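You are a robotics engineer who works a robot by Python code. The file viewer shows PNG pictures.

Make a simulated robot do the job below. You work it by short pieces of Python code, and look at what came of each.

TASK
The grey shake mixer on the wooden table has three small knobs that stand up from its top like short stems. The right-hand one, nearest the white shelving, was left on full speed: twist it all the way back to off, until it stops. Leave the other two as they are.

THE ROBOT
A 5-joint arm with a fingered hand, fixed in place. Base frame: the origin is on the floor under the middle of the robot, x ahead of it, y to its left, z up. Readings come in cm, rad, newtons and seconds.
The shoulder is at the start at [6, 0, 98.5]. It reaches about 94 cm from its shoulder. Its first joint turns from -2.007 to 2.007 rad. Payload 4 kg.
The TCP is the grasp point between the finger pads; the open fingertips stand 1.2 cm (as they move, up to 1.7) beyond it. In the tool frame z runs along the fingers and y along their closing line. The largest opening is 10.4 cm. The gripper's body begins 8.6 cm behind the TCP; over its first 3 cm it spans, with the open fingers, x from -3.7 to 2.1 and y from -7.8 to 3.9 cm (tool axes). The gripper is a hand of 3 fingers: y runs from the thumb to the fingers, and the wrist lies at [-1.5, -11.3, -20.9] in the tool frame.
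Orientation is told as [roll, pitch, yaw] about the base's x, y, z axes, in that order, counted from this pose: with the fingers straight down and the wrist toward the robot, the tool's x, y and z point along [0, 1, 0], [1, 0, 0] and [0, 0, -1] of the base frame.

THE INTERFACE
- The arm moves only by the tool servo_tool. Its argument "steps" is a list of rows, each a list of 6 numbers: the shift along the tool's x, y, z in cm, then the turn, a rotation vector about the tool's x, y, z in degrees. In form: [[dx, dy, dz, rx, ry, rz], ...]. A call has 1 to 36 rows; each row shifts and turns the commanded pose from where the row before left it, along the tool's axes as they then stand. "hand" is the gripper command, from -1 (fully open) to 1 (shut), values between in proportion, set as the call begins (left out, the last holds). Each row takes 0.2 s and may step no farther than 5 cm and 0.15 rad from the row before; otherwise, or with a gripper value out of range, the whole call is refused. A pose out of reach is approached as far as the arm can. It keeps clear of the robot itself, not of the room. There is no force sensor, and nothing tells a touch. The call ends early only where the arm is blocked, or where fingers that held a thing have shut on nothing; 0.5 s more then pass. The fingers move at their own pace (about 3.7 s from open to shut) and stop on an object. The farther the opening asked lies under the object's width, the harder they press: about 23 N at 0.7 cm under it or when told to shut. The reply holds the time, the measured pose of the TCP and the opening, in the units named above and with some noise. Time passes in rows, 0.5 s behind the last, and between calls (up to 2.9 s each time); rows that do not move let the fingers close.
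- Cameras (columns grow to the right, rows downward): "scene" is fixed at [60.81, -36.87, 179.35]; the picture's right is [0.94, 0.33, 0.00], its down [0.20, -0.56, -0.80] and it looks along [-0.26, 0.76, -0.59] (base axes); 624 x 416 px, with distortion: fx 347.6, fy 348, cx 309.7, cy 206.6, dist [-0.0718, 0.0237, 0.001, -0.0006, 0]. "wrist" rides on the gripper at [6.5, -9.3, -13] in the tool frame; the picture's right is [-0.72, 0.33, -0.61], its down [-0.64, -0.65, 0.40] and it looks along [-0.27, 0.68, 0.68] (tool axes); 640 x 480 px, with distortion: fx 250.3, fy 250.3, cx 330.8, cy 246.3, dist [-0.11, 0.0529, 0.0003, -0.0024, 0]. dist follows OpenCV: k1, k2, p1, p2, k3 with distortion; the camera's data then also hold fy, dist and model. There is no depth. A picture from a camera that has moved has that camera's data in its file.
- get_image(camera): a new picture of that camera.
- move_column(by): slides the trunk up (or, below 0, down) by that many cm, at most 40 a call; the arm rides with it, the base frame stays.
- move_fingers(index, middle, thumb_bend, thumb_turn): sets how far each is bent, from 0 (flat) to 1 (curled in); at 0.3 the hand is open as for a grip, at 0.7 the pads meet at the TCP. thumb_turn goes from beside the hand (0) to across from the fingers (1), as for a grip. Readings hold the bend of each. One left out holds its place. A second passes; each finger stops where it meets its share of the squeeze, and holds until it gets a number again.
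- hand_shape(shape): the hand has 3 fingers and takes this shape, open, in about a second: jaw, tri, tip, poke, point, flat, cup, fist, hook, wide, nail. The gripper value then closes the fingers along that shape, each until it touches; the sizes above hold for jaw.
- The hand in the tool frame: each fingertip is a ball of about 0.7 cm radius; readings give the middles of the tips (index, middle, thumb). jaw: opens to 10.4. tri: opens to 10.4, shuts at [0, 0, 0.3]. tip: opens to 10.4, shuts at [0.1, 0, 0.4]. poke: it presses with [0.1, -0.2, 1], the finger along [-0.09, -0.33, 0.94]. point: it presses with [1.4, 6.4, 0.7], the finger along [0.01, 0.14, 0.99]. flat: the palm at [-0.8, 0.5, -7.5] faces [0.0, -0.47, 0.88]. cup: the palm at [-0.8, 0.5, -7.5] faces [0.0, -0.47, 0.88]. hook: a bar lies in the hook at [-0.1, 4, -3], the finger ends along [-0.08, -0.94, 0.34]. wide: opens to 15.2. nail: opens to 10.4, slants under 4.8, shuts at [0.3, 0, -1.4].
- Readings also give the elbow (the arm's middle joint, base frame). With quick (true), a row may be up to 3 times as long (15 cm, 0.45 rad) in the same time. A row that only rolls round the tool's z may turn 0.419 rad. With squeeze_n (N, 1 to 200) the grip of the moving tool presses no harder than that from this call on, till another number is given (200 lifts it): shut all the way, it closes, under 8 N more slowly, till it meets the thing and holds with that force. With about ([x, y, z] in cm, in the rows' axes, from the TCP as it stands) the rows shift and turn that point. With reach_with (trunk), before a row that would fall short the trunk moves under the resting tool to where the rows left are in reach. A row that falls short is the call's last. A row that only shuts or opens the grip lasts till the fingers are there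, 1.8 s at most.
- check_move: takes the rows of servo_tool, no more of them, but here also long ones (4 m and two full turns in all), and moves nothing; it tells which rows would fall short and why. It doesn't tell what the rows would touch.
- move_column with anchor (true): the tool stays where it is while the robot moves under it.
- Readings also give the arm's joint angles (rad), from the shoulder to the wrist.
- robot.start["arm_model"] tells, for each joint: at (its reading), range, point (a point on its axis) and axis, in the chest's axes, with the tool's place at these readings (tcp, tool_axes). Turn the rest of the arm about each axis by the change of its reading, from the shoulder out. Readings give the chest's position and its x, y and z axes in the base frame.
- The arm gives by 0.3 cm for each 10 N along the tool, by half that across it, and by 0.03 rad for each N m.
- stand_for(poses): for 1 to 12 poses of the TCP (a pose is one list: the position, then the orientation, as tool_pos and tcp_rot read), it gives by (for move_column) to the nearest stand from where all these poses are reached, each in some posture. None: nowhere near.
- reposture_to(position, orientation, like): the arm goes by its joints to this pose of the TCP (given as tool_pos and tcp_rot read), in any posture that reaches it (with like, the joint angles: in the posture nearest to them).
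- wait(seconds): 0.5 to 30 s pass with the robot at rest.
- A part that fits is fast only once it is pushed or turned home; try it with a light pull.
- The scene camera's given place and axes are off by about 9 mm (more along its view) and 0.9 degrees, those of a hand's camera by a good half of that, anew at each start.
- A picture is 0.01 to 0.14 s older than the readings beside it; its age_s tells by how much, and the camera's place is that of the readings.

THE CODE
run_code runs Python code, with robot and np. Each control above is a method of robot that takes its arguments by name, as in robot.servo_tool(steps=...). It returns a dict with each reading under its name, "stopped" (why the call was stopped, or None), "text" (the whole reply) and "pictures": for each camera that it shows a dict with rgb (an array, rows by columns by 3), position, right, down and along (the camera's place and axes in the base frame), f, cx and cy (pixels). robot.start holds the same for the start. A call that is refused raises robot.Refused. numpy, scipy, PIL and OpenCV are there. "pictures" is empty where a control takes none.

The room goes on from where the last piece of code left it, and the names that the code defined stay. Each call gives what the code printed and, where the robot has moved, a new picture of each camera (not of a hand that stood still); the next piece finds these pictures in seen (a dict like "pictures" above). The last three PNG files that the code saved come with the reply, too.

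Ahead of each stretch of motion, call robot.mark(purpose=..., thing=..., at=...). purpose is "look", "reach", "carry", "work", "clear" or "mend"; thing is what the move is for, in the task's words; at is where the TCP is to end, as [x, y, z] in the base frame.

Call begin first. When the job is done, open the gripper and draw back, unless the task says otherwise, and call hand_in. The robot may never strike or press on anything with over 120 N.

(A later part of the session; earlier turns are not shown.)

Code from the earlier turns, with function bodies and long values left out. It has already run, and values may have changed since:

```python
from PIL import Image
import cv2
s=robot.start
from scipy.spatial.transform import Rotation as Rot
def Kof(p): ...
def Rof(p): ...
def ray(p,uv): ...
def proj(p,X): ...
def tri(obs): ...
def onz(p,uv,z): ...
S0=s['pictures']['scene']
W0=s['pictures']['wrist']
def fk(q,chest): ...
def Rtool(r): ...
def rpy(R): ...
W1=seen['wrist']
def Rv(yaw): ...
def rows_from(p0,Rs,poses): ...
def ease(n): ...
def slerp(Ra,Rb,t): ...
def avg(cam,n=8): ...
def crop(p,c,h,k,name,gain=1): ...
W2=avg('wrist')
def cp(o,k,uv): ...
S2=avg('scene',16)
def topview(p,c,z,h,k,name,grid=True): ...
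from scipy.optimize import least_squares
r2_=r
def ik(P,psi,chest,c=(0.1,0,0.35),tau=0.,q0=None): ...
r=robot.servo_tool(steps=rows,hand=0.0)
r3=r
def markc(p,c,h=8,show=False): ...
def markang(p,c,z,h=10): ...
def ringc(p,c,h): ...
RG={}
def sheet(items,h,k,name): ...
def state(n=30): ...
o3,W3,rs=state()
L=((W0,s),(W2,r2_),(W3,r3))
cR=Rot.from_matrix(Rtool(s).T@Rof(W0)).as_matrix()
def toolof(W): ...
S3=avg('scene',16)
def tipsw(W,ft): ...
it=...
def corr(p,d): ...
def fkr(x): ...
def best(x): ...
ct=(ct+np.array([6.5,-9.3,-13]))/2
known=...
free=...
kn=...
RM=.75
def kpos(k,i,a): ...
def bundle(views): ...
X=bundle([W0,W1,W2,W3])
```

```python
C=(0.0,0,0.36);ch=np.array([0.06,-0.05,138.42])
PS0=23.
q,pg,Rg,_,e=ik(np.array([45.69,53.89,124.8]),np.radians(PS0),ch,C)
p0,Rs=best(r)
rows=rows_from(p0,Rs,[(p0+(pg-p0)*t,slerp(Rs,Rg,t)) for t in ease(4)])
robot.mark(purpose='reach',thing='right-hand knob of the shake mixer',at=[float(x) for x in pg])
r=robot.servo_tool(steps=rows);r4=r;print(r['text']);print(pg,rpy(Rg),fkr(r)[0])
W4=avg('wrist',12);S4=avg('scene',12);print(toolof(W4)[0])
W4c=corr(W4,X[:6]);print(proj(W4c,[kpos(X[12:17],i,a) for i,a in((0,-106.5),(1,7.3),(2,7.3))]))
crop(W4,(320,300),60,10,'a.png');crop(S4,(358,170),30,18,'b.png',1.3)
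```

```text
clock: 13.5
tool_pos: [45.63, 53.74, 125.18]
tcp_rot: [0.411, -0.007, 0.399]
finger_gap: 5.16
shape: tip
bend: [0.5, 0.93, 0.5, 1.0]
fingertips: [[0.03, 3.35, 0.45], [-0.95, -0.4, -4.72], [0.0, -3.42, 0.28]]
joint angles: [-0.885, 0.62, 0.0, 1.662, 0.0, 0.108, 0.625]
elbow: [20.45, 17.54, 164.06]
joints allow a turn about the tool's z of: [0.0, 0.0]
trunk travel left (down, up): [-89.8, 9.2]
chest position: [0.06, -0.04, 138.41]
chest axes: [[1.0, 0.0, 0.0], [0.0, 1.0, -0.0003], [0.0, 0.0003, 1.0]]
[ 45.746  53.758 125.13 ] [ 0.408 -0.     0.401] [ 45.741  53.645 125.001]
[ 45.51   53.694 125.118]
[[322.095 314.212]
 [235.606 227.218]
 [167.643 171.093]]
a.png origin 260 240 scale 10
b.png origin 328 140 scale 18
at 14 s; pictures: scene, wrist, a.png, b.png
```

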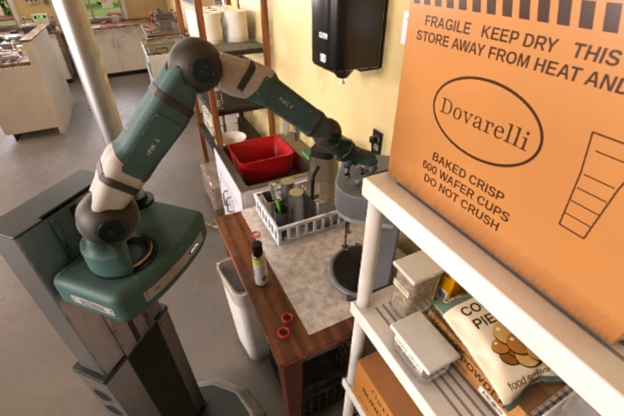

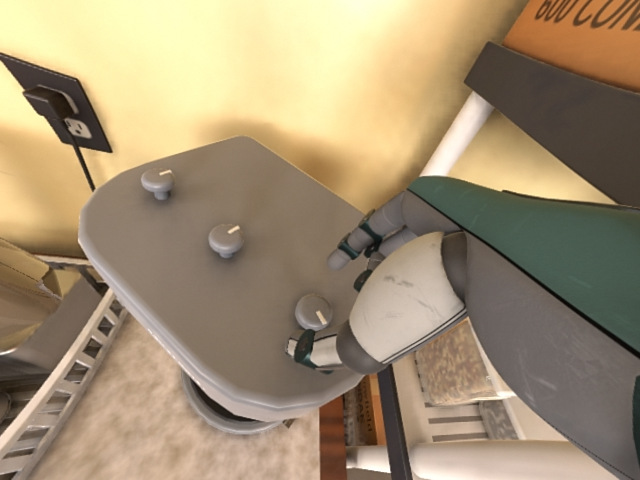

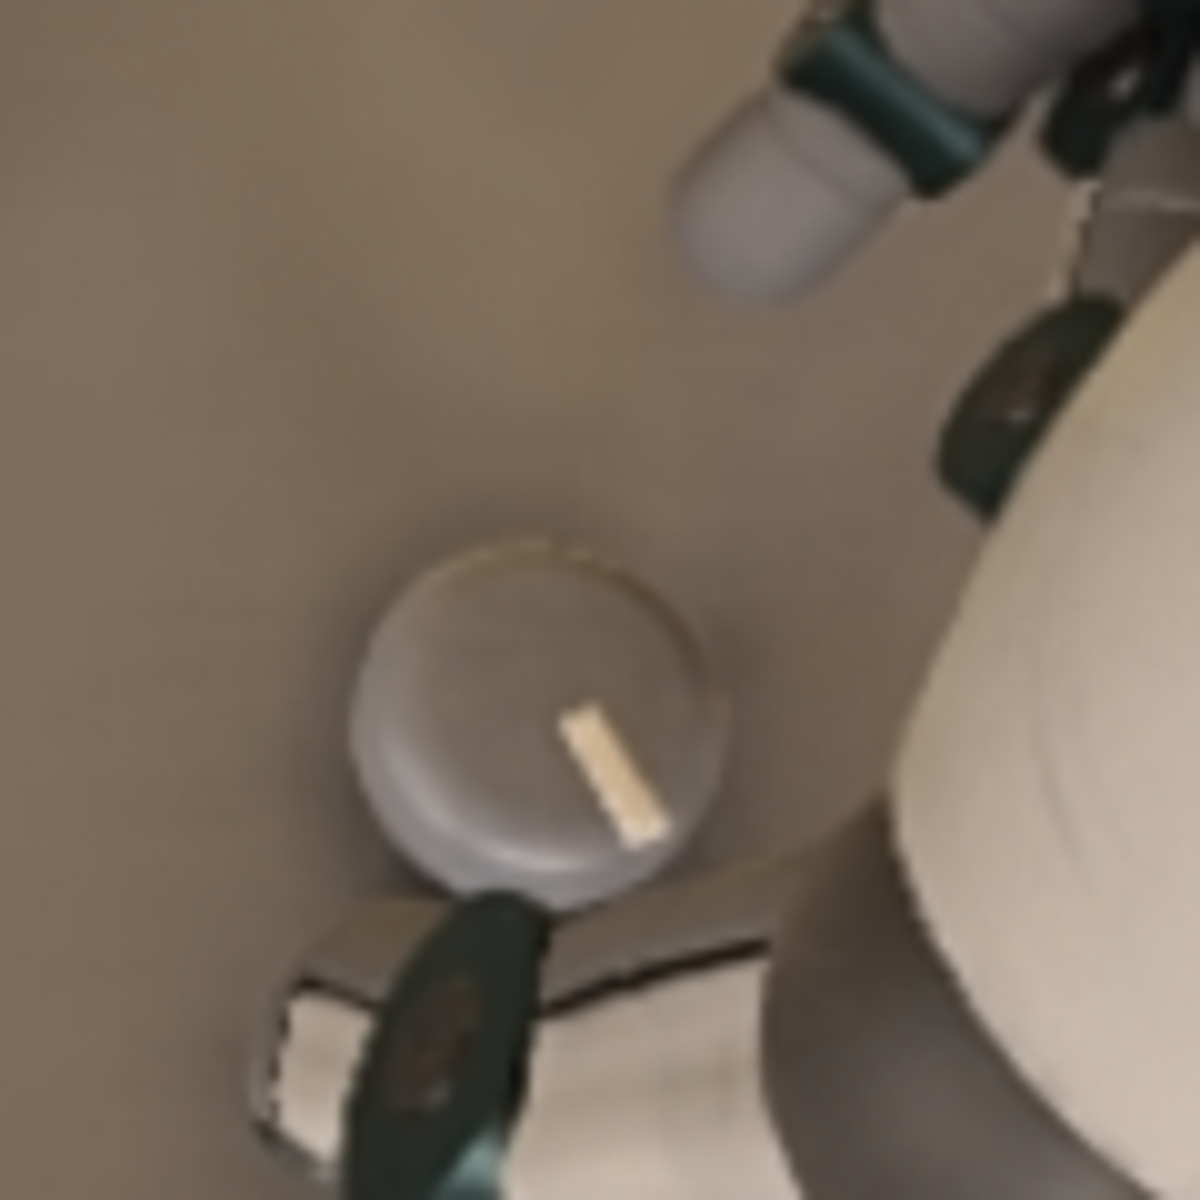

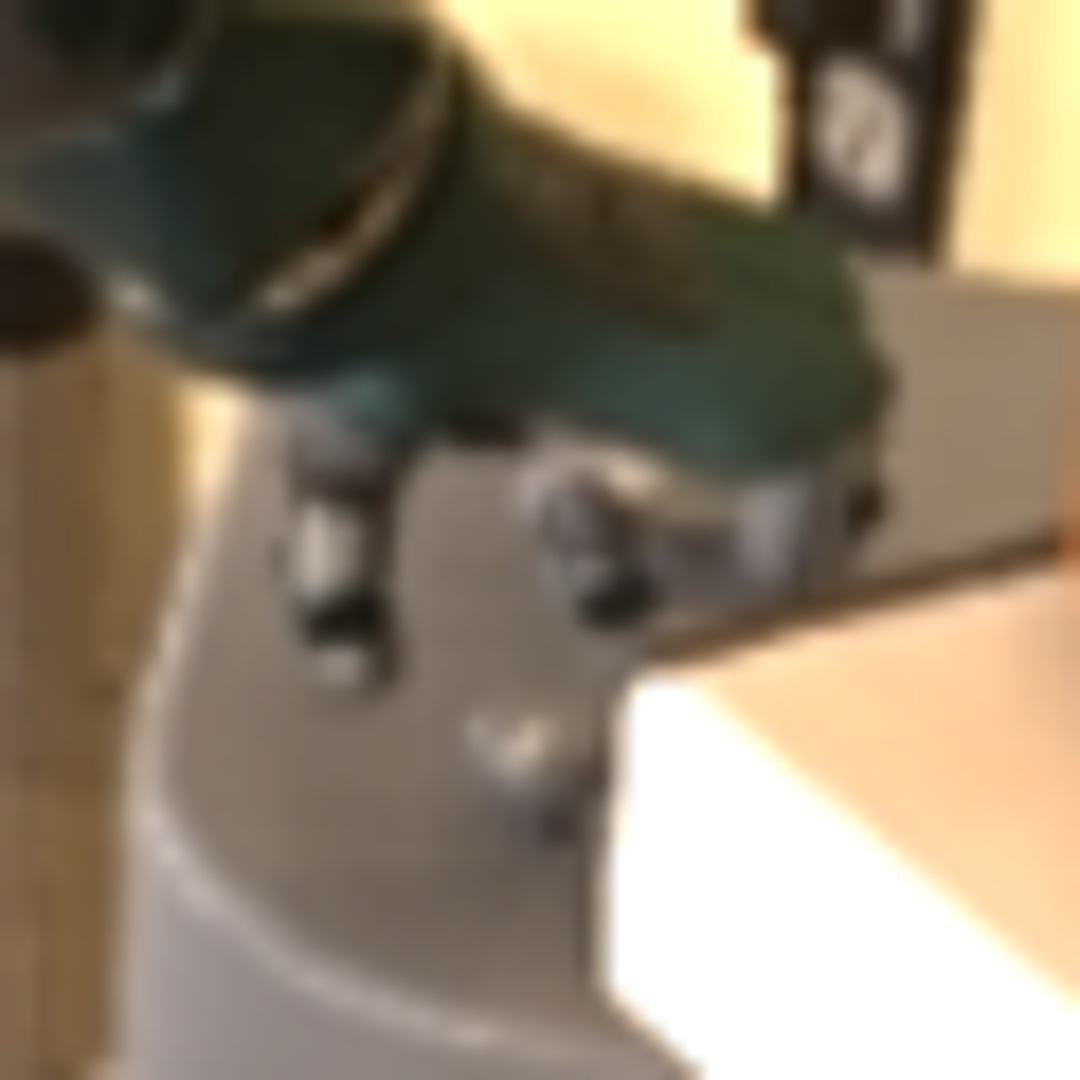

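```python
def best3(x,W):
    a,Ra=fkr(x);b,Rb=np.array(x['tool_pos']),Rtool(x);c,Rc=toolof(W)
    return (a+b+c)/3,Rot.from_matrix([Ra,Rb,Rc]).mean().as_matrix()
def refit(W,x):
    if 'pose' in W: return
    p,R=best3(x,W);W['pose']=(p,R);W['position']=p+R@ct;W['right'],W['down'],W['along']=(R@cR).T
L=((W0,s),(W2,r2_),(W3,r3),(W4,r4))
cR=Rot.from_matrix([best(x)[1].T@Rof(W) for W,x in L]).mean().as_matrix()
for W,x in L: refit(W,x);print(W['pose'][0],rpy(W['pose'][1]))
src=[(W2,r2_,1),(W2,r2_,2),(W3,r3,0),(W3,r3,2),(W0,s,1),(W2,r2_,0),(W2,r2_,1),(W3,r3,0)]
known=[(k[0],k[1],tipsw(W,x['fingertips'])[i],k[3],k[4]) for k,(W,x,i) in zip(known,src)]
known.append((S4,'s',tipsw(W4,r4['fingertips'])[2],np.array(cp((328,140),18,(352,658))),.5))
kn+=[(W4,'w',0,-106.5,markc(W4,(321,317),9)[0],.4),(W4,'w',1,7.3,markc(W4,(233,229),10)[0],.4),(W4,'w',2,7.3,markc(W4,(166,173),9)[0],.4)]
print([k[4] for k in kn[-3:]])
RM=.78
X=bundle([W0,W1,W2,W3,W4])
W4c=corr(W4,X[:6]+X[-6:])
_=topview(W4c,X[12:14],X[14]-.45,3,150,'a.png')
print(markang(W4c,(321,317),X[14],9),markang(W4c,(233,229),X[14]))
def overlay(Wc,c,h,k,cent,name,rad=1.28,zs=(-.35,-.75),stem=-2.2):
    M=np.array([[1/k,0,c[0]-h],[0,1/k,c[1]-h]]);im=cv2.warpAffine(Wc['rgb'],M,(2*h*k,2*h*k),flags=cv2.INTER_CUBIC|cv2.WARP_INVERSE_MAP)
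    a=np.linspace(0,2*np.pi,40)
    for ce in cent:
        for rr,dz,col in [(rad,zs[0],(0,255,0)),(rad,zs[1],(255,0,0)),(.55,stem,(0,255,255))]:
            for u in proj(Wc,ce+np.c_[rr*np.cos(a),rr*np.sin(a),a*0+dz]): cv2.circle(im,tuple(int(v) for v in (u-c+h)*k),1,col,-1)
    Image.fromarray(im).save(name)
cent=[X[12:15]+i*np.r_[X[15:17],0] for i in range(3)]
overlay(W4c,np.array([192,210]),58,11,cent,'b.png');overlay(W4c,np.array([315,310]),30,14,cent,'c.png')
```

```text
[29.786  1.495 95.709] [0.001 0.613 0.001]
[ 34.179  37.571 138.131] [0.002 0.644 0.004]
[ 46.173  54.741 128.946] [0.411 0.003 0.4  ]
[ 45.638  53.694 125.107] [ 0.411 -0.005  0.399]
[array([320.982, 317.414]), array([233.149, 229.151]), array([164.828, 171.92 ])]
w [ 0.214  0.057  1.059 -0.007  0.001  0.005] [0.076 0.075 0.133 0.003 0.003 0.002]
s [ 0.238  0.281 -0.434  0.009  0.004  0.008]
knob [ 45.671  53.864 123.355  -1.132   8.898] [0.08  0.065 0.144 0.032 0.076]
[ 0.6  0.2  3.  -1.1  0.2  0.8  0.4  0.5 -0.4  0.9  0.4  0.8 -0.  -0.1
 -0.   0.1 -0.1  0.   0.2 -0.1  0.1  0.2  0.5  0.2 -0.1  0.3  0.2 -0.5
 -0.3  0.1 -0.1  0.6 -0.3 -0.3 -0.3 -0.4  0.  -1.   0.3  0.5  0.1  0.2
  0.4 -0.2  0.1  0.6 -0.4 -0.5  0.7 -0.1  0.1 -0.3  0.9 -1.1 -0.4  0.9
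 -0.3  0.7 -0.6  0.2  0.  -0.   0.  -0.2 -0.1  0.2 -0.1  0.1 -0.  -0.2
  0.3  0.2 -0.3 -0.1 -0.3  0.2 -0.1  0.1  0.3 -0.3 -0.  -0.  -0.1 -0.2
 -0.   0.1  0.1 -0.4 -0.   0.   0.  -0.1 -0.5  0.6  0.4 -0.3  0.7  0.2
 -1.   0.1 -0.3  0.5  0.6  0.1  0.1 -0.4 -0.4  0.   0.7 -1.  -0.1  0.3]
(array([320.982, 317.414]), array([45.46 , 53.111]), -104.6, array([0.308, 1.006])) (array([233.149, 229.151]), array([45.273, 62.836]), 6.9, array([0.295, 0.973]))
at 14 s; pictures: a.png, b.png, c.png
```

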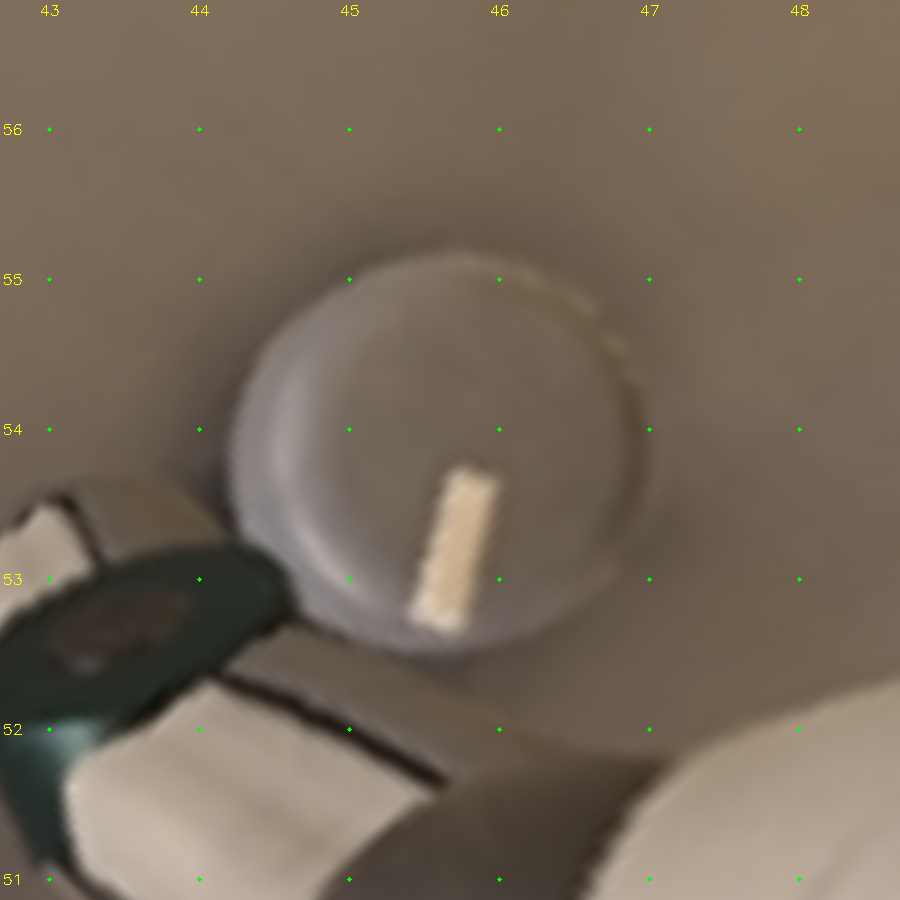

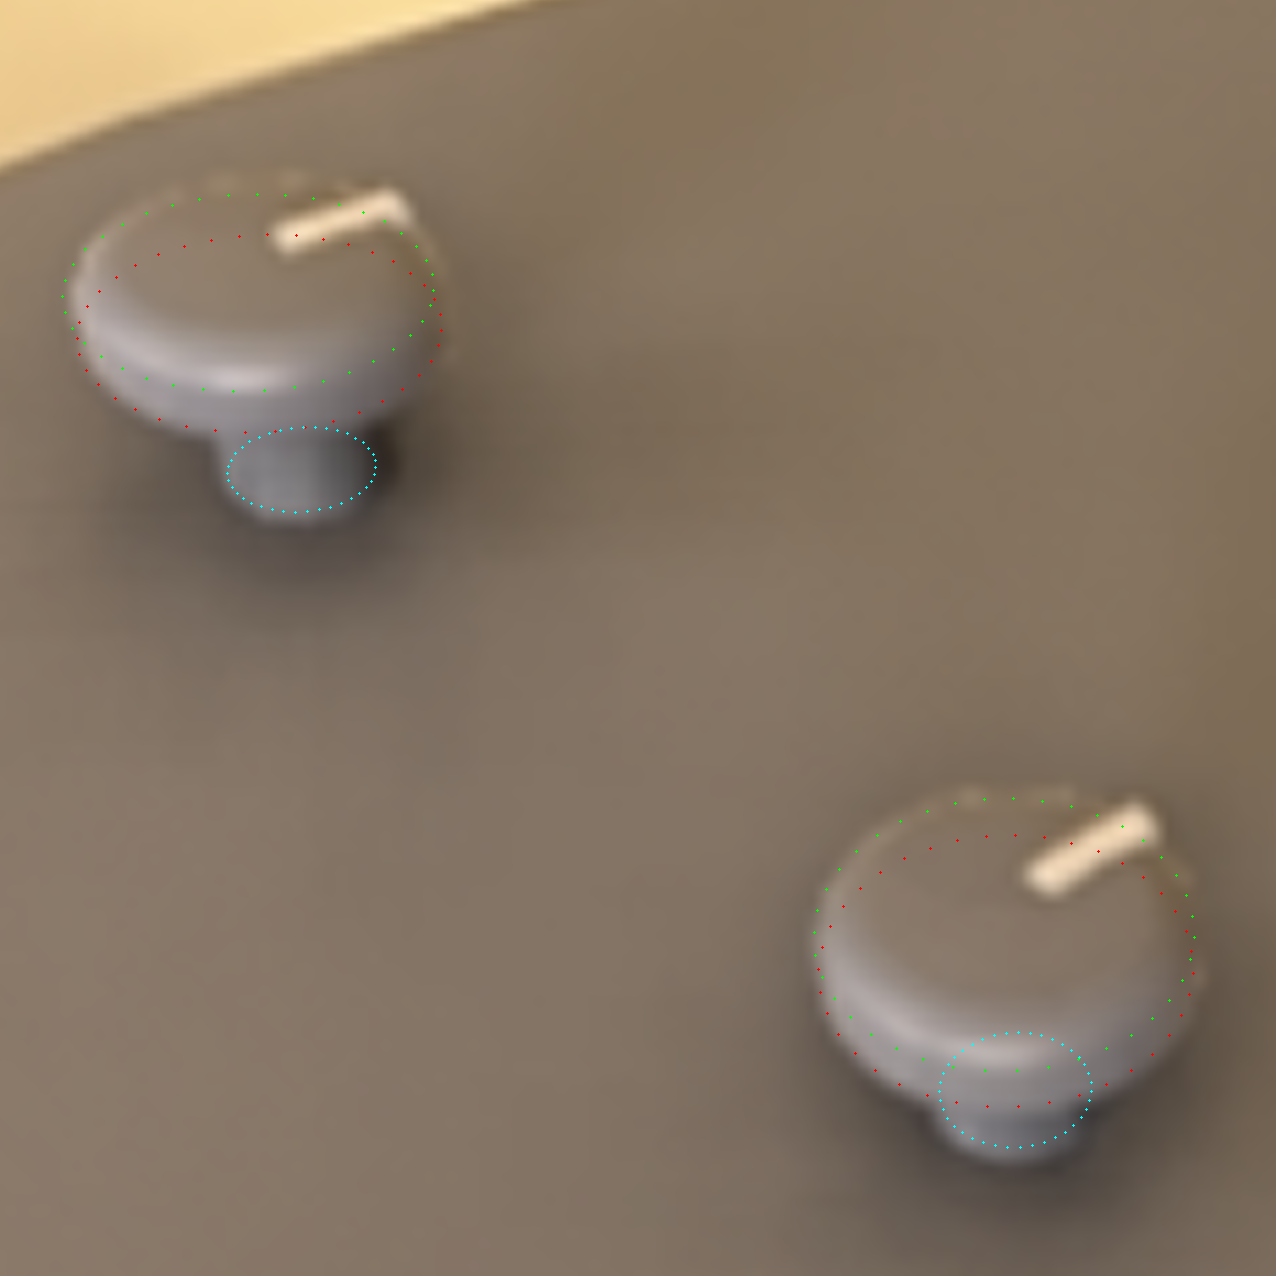

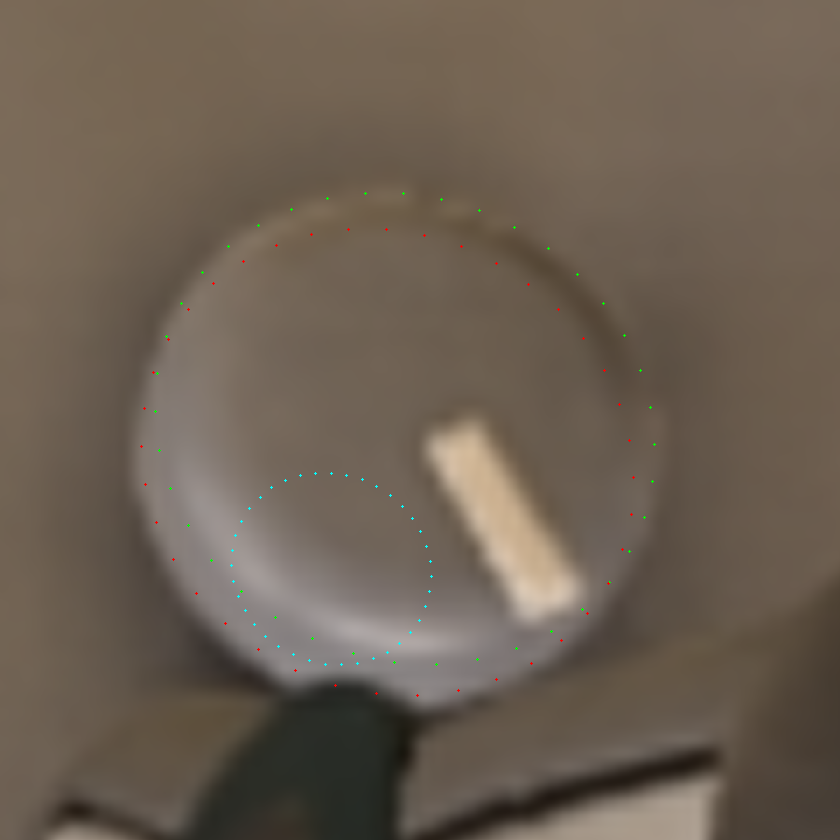

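```python
KC=np.array([45.67,53.87,122.75])
q,pg,Rg,_,e=ik(KC,np.radians(PS0),ch,C)
p0,Rs=W4['pose']
rows=rows_from(p0,Rs,[(p0+(pg-p0)*t,slerp(Rs,Rg,t)) for t in ease(3)])
robot.mark(purpose='reach',thing='right-hand knob of the shake mixer',at=[float(x) for x in pg])
r=robot.servo_tool(steps=rows,hand=0.22,squeeze_n=10);print(r['tool_pos'],r['tcp_rot'],fkr(r)[0],pg,r['finger_gap'],r['fingertips'])
if np.linalg.norm(best(r)[0]-pg)<.3:
    r=robot.servo_tool(steps=[[0]*6]*2,hand=1,squeeze_n=10)
r5=r;print(r['text'])
W5=avg('wrist',12);S5=avg('scene',12);refit(W5,r);print(W5['pose'][0],rpy(W5['pose'][1]))
W5c=corr(W5,X[:6]);overlay(W5c,np.array([320,298]),50,11,cent,'a.png');crop(S5,(358,175),25,20,'b.png',1.3)
```

```text
[45.76, 53.82, 123.08] [0.407, 0.002, 0.401] [ 45.754  53.655 123.017] [ 45.726  53.738 123.08 ] 4.01 [[-0.01, 2.67, 0.43], [-0.95, -0.4, -4.72], [0.01, -2.84, 0.36]]
clock: 16.7
tool_pos: [45.78, 53.8, 123.1]
tcp_rot: [0.408, 0.001, 0.399]
finger_gap: 1.97
shape: tip
bend: [0.63, 0.98, 0.62, 1.0]
fingertips: [[0.14, 1.58, 0.31], [-0.89, -0.38, -5.49], [0.03, -1.92, 0.29]]
joint angles: [-0.885, 0.656, 0.0, 1.66, 0.0, 0.079, 0.623]
elbow: [21.07, 18.41, 163.08]
joints allow a turn about the tool's z of: [0.0, 0.0]
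trunk travel left (down, up): [-89.8, 9.2]
chest position: [0.06, -0.06, 138.41]
chest axes: [[1.0, 0.0, 0.0], [0.0, 1.0, -0.0001], [0.0, 0.0001, 1.0]]
[ 45.777  53.761 123.118] [0.408 0.001 0.4  ]
b.png origin 333 150 scale 20
at 17 s; pictures: scene, wrist, a.png, b.png
```

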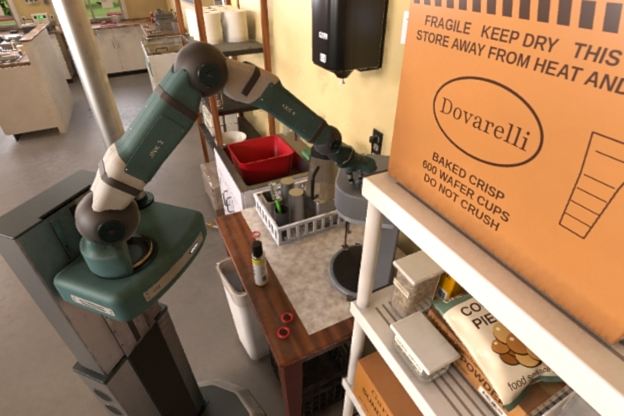

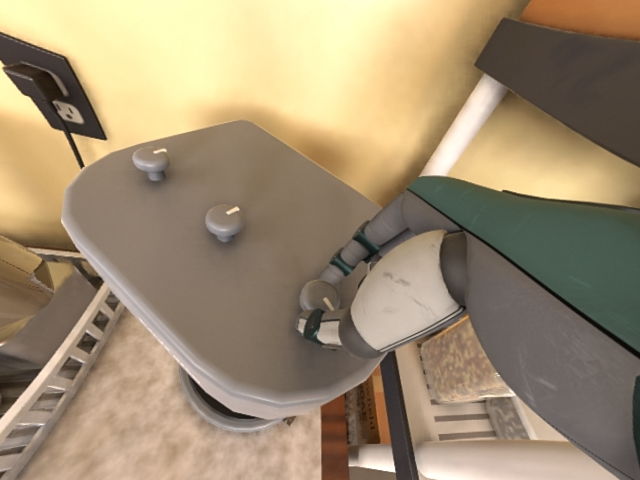

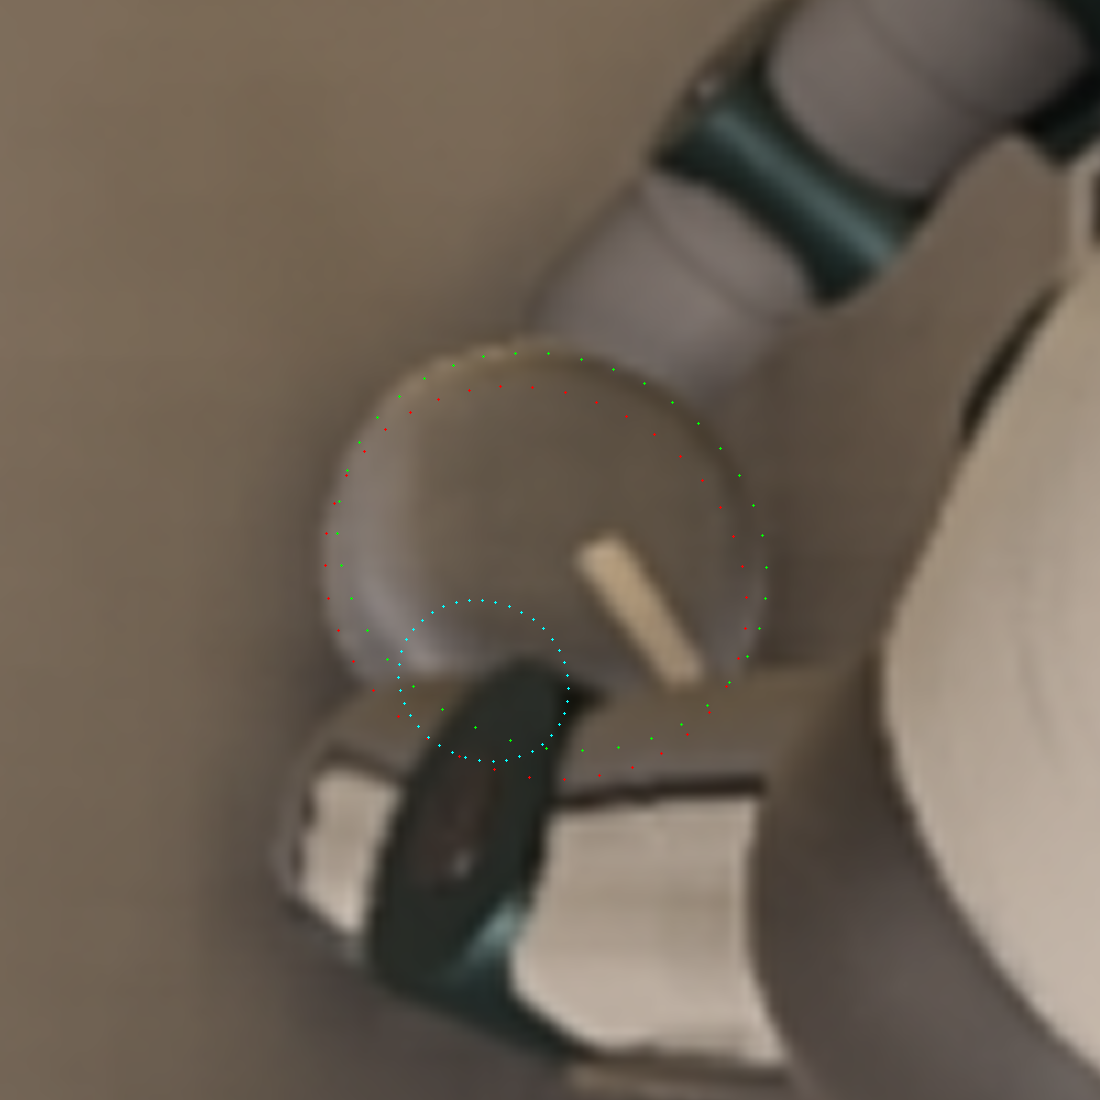

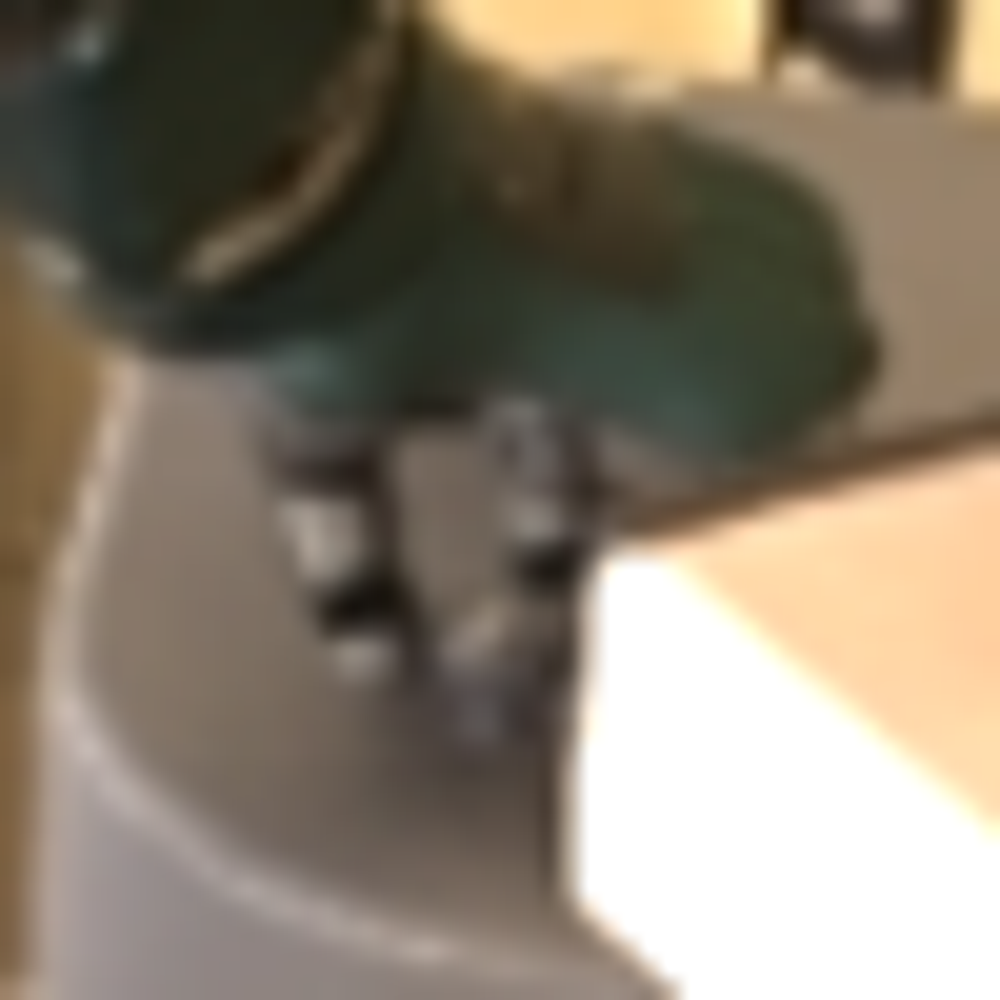

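```python
def arc(a0,a1,n,P=None):
    t=np.arange(1,n+1)/n;t=.5*t+.5*t*t*(3-2*t)
    return [ik(KC if P is None else P,np.radians(a0+(a1-a0)*u),ch,C)[1:3] for u in t]
pa,Ra=ik(KC,np.radians(PS0),ch,C)[1:3]
poses=arc(PS0,83,16);rows=rows_from(pa,Ra,poses)
print(np.linalg.norm(np.array(rows)[:,3:],axis=1).max())
robot.mark(purpose='work',thing='right-hand knob of the shake mixer',at=[float(x) for x in poses[-1][0]])
r=robot.servo_tool(steps=rows);r6=r;print(r['text']);print(poses[-1][0],rpy(poses[-1][1]))
W6=avg('wrist',12);S6=avg('scene',8);refit(W6,r);print(W6['pose'][0],rpy(W6['pose'][1]))
W6c=corr(W6,X[:6]);overlay(W6c,np.array([320,298]),50,11,cent,'a.png');_=topview(W6c,(45.2,58.3),X[14],7,70,'b.png')
```

```text
5.719727016615188
clock: 20.4
tool_pos: [45.53, 53.97, 123.23]
tcp_rot: [-0.421, 0.002, 1.45]
finger_gap: 1.9
shape: tip
bend: [0.63, 1.0, 0.62, 1.0]
fingertips: [[0.1, 1.55, 0.43], [-0.89, -0.34, -5.93], [-0.12, -2.0, 0.28]]
joint angles: [-0.953, 0.665, 0.0, 1.6, 0.0, 0.122, -0.641]
elbow: [19.77, 19.45, 162.72]
joints allow a turn about the tool's z of: [0.0, 0.0]
trunk travel left (down, up): [-89.8, 9.2]
chest position: [0.02, -0.05, 138.41]
chest axes: [[1.0, 0.0, 0.0003], [0.0, 1.0, -0.0002], [-0.0003, 0.0002, 1.0]]
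[ 45.524  53.888 123.079] [-0.42   0.     1.449]
[ 45.528  53.986 123.257] [-0.421  0.001  1.451]
at 20 s; pictures: scene, wrist, a.png, b.png
```

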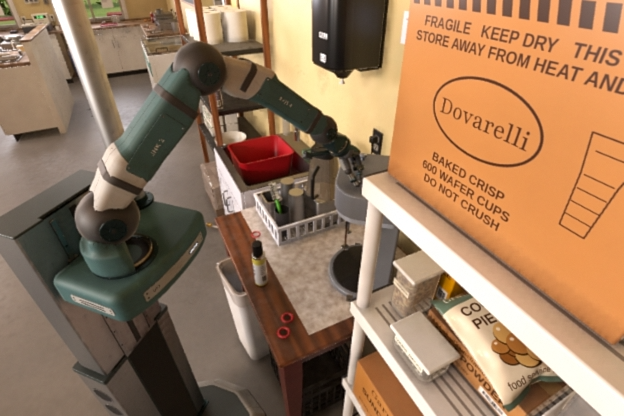

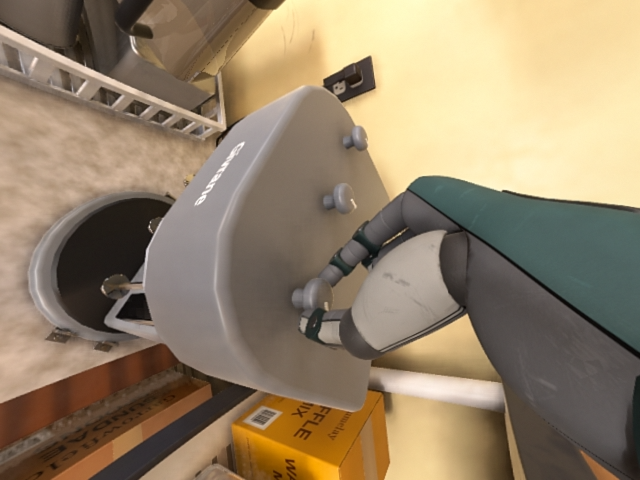

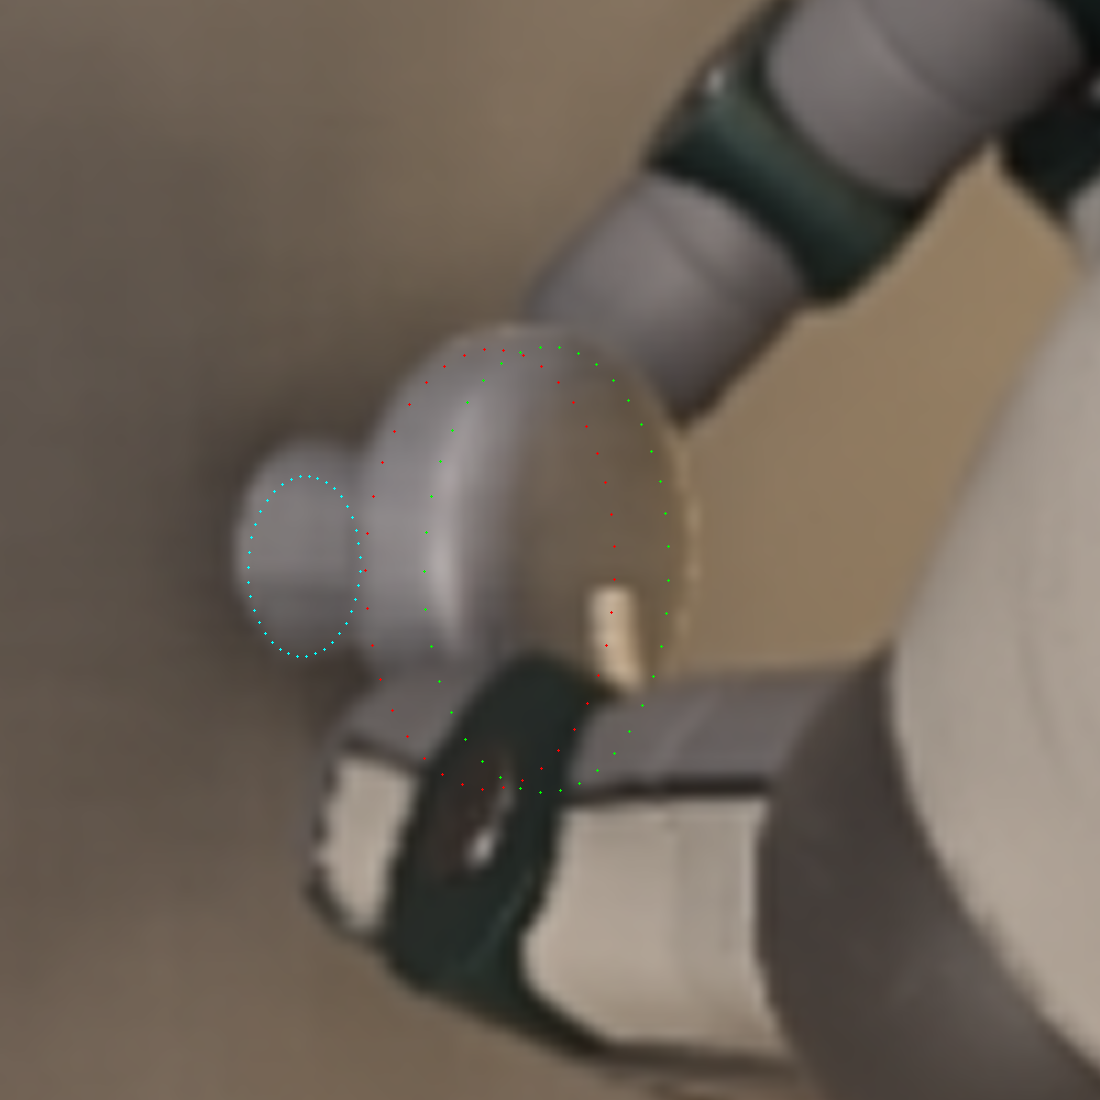

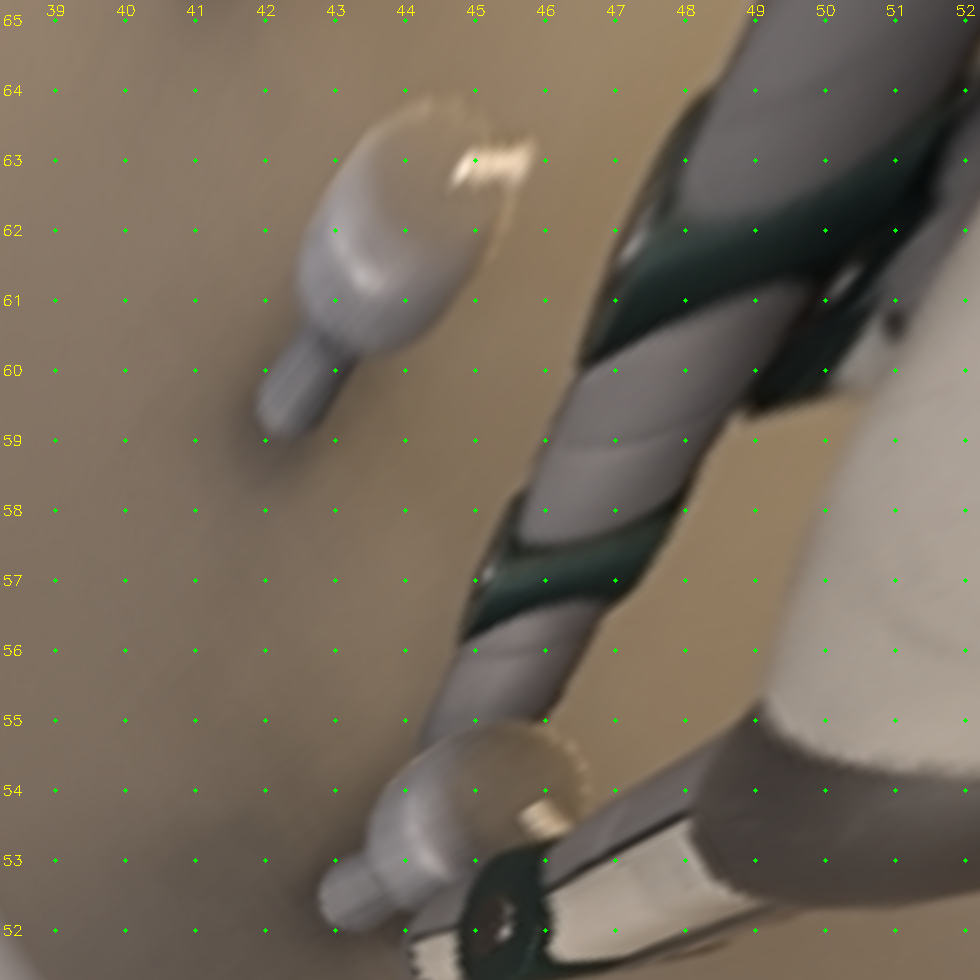

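```python
pa,Ra=ik(KC,np.radians(83),ch,C)[1:3]
PS1=25.
poses=arc(83,PS1,12);rows=[[0.]*6]+rows_from(.5*(pa+W6['pose'][0]),Ra,poses)
print(np.linalg.norm(np.array(rows)[:,3:],axis=1).max())
robot.mark(purpose='reach',thing='right-hand knob of the shake mixer',at=[float(x) for x in poses[-1][0]])
r=robot.servo_tool(steps=rows,hand=0.22);r7=r;print(r['text']);print(poses[-1][0],rpy(poses[-1][1]))
W7=avg('wrist',12);refit(W7,r);print(W7['pose'][0],rpy(W7['pose'][1]))
W7c=corr(W7,X[:6]);overlay(W7c,np.array([320,298]),50,11,cent,'a.png');_=topview(W7c,(45.2,58.3),X[14],7,70,'b.png')
print(markang(W7c,proj(W7c,kpos(X[12:17],0,-45))[0],X[14],9),markang(W7c,proj(W7c,kpos(X[12:17],1,7))[0],X[14],9))
```

```text
7.361843403562836
clock: 24.3
tool_pos: [45.88, 53.76, 123.01]
tcp_rot: [0.374, -0.001, 0.435]
finger_gap: 4.04
shape: tip
bend: [0.53, 0.93, 0.54, 1.0]
fingertips: [[-0.06, 2.84, 0.41], [-0.92, -0.43, -4.74], [0.0, -2.75, 0.34]]
joint angles: [-0.887, 0.661, 0.0, 1.642, 0.0, 0.105, 0.579]
elbow: [21.07, 18.62, 162.89]
joints allow a turn about the tool's z of: [0.0, 0.0]
trunk travel left (down, up): [-89.8, 9.2]
chest position: [0.06, -0.06, 138.41]
chest axes: [[1.0, 0.0, 0.0], [0.0, 1.0, -0.0002], [0.0, 0.0002, 1.0]]
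[ 45.726  53.751 123.085] [ 0.374 -0.     0.436]
[ 45.865  53.79  123.046] [ 0.375 -0.001  0.435]
(array([332.089, 296.908]), array([46.144, 53.378]), -50.6, array([0.287, 0.918])) (array([235.354, 205.683]), array([45.322, 62.874]), 6.0, array([0.297, 0.969]))
at 24 s; pictures: scene, wrist, a.png, b.png
```

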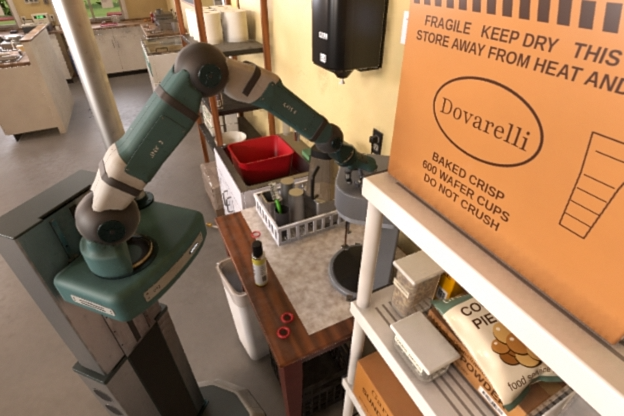

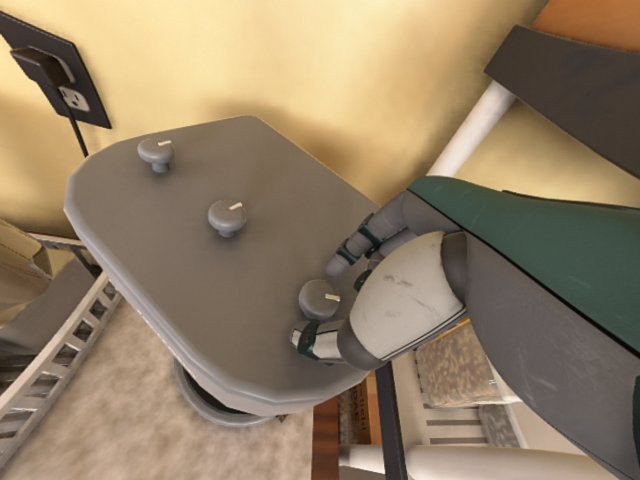

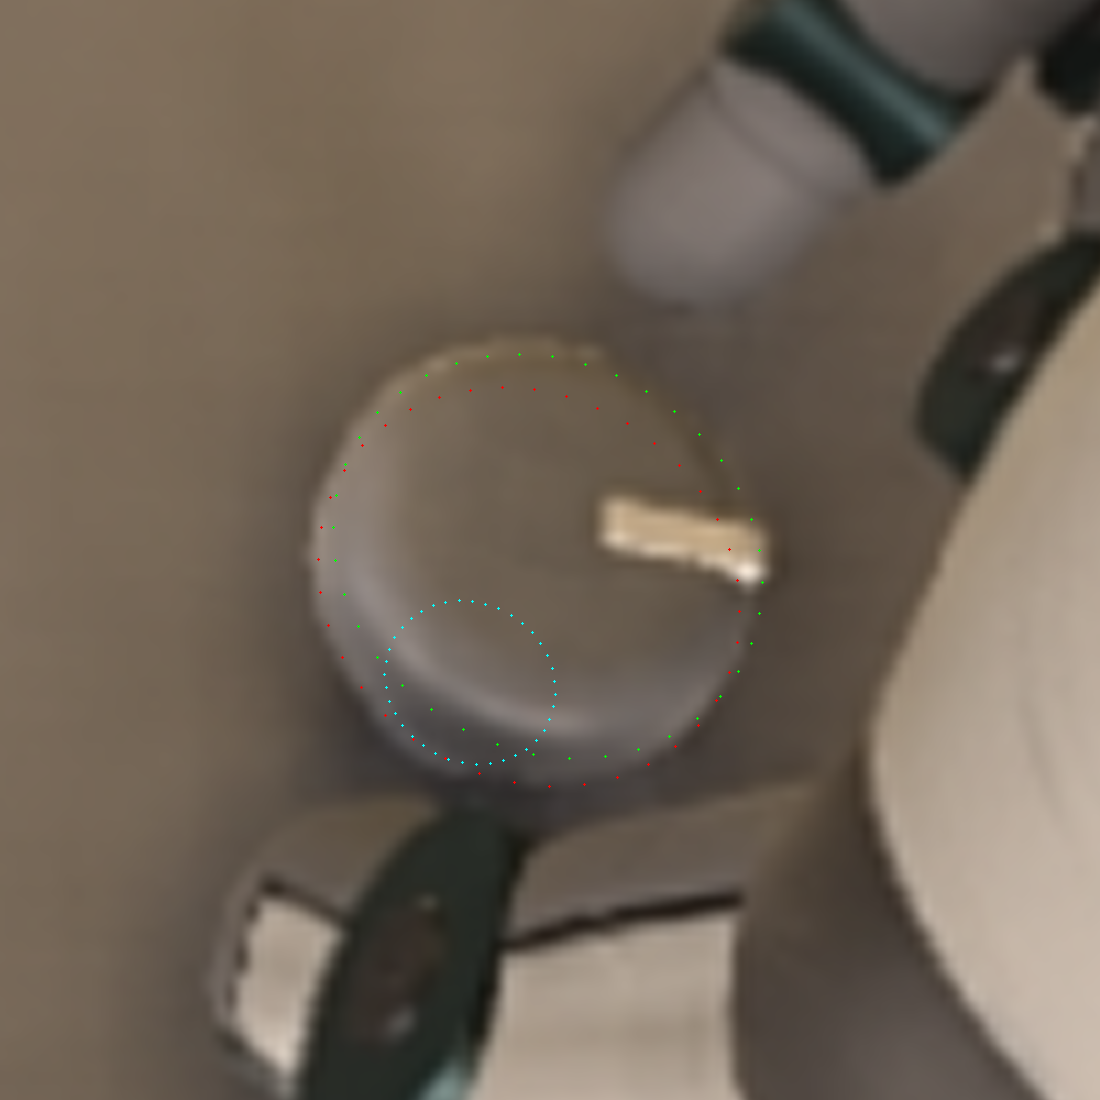

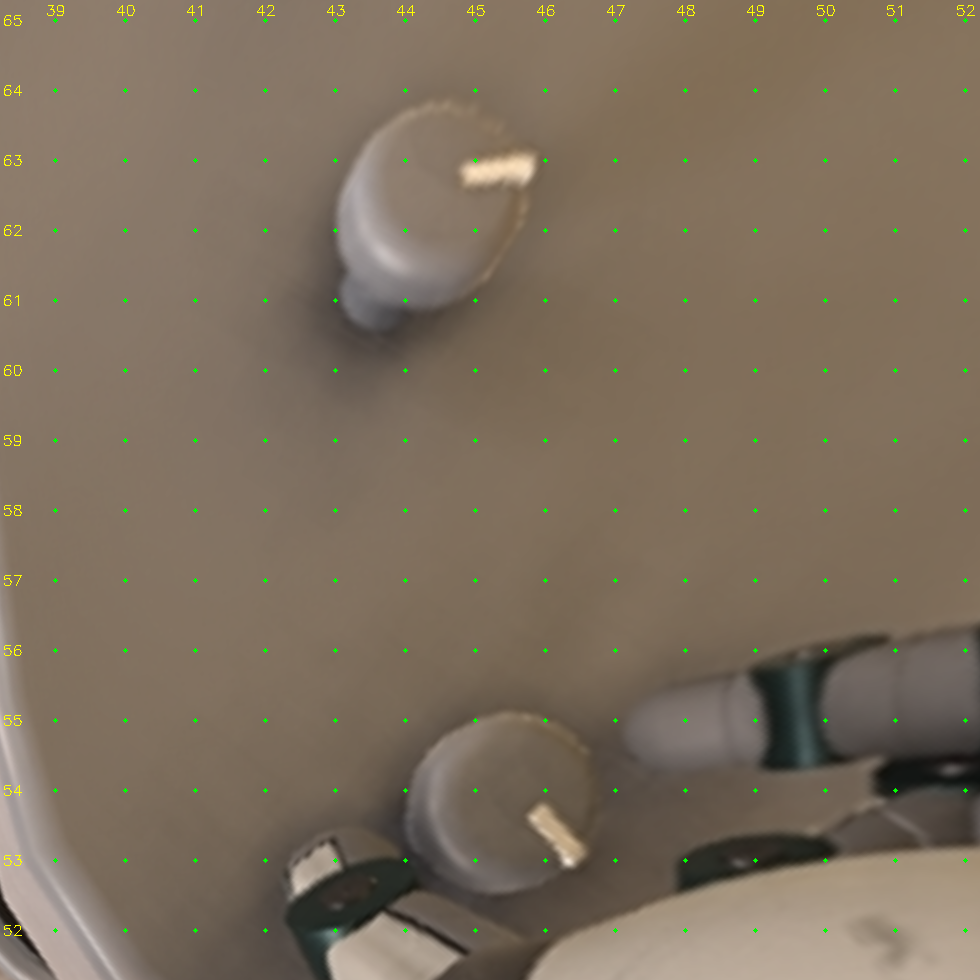

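```python
pa,Ra=ik(KC,np.radians(PS1),ch,C)[1:3]
poses=arc(PS1,93,19);rows=rows_from(pa,Ra,poses)
print(np.linalg.norm(np.array(rows)[:,3:],axis=1).max(),robot.check_move(steps=rows)['text'])
robot.mark(purpose='work',thing='right-hand knob of the shake mixer',at=[float(x) for x in poses[-1][0]])
r=robot.servo_tool(steps=[[0]*6]*2,hand=1,squeeze_n=10);print(r['finger_gap'],r['fingertips'])
assert 1.6<r['finger_gap']<2.7
r=robot.servo_tool(steps=rows);r8=r;print(r['text']);print(poses[-1][0],rpy(poses[-1][1]))
W8=avg('wrist',12);refit(W8,r);print(W8['pose'][0],rpy(W8['pose'][1]))
W8c=corr(W8,X[:6]);overlay(W8c,np.array([320,298]),50,11,cent,'a.png');_=topview(W8c,(45.2,58.3),X[14],7,70,'b.png')
```

```text
5.5017510001229555 every row is in reach
fingertips at the last pose, as now bent (base frame): [[45.6, 56.6, 122.7], [43.5, 53.3, 127.4], [45.8, 51.0, 122.8]]
2.01 [[0.0, 1.6, 0.42], [-0.81, -0.37, -5.29], [0.01, -2.0, 0.33]]
clock: 30.1
tool_pos: [45.45, 53.79, 123.04]
tcp_rot: [-0.617, 0.002, 1.62]
finger_gap: 1.85
shape: tip
bend: [0.62, 1.0, 0.61, 1.0]
fingertips: [[0.01, 1.58, 0.44], [-0.82, -0.32, -5.86], [0.02, -1.79, 0.22]]
joint angles: [-0.963, 0.641, 0.0, 1.71, 0.0, -0.07, -0.869]
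elbow: [19.17, 19.11, 163.46]
joints allow a turn about the tool's z of: [0.0, 0.0]
trunk travel left (down, up): [-89.8, 9.2]
chest position: [0.01, -0.03, 138.41]
chest axes: [[1.0, 0.0001, 0.0004], [-0.0001, 1.0, -0.0004], [-0.0004, 0.0004, 1.0]]
[ 45.461  53.859 123.043] [-0.621 -0.     1.623]
[ 45.478  53.829 123.113] [-0.617  0.001  1.62 ]
at 30 s; pictures: scene, wrist, a.png, b.png
```

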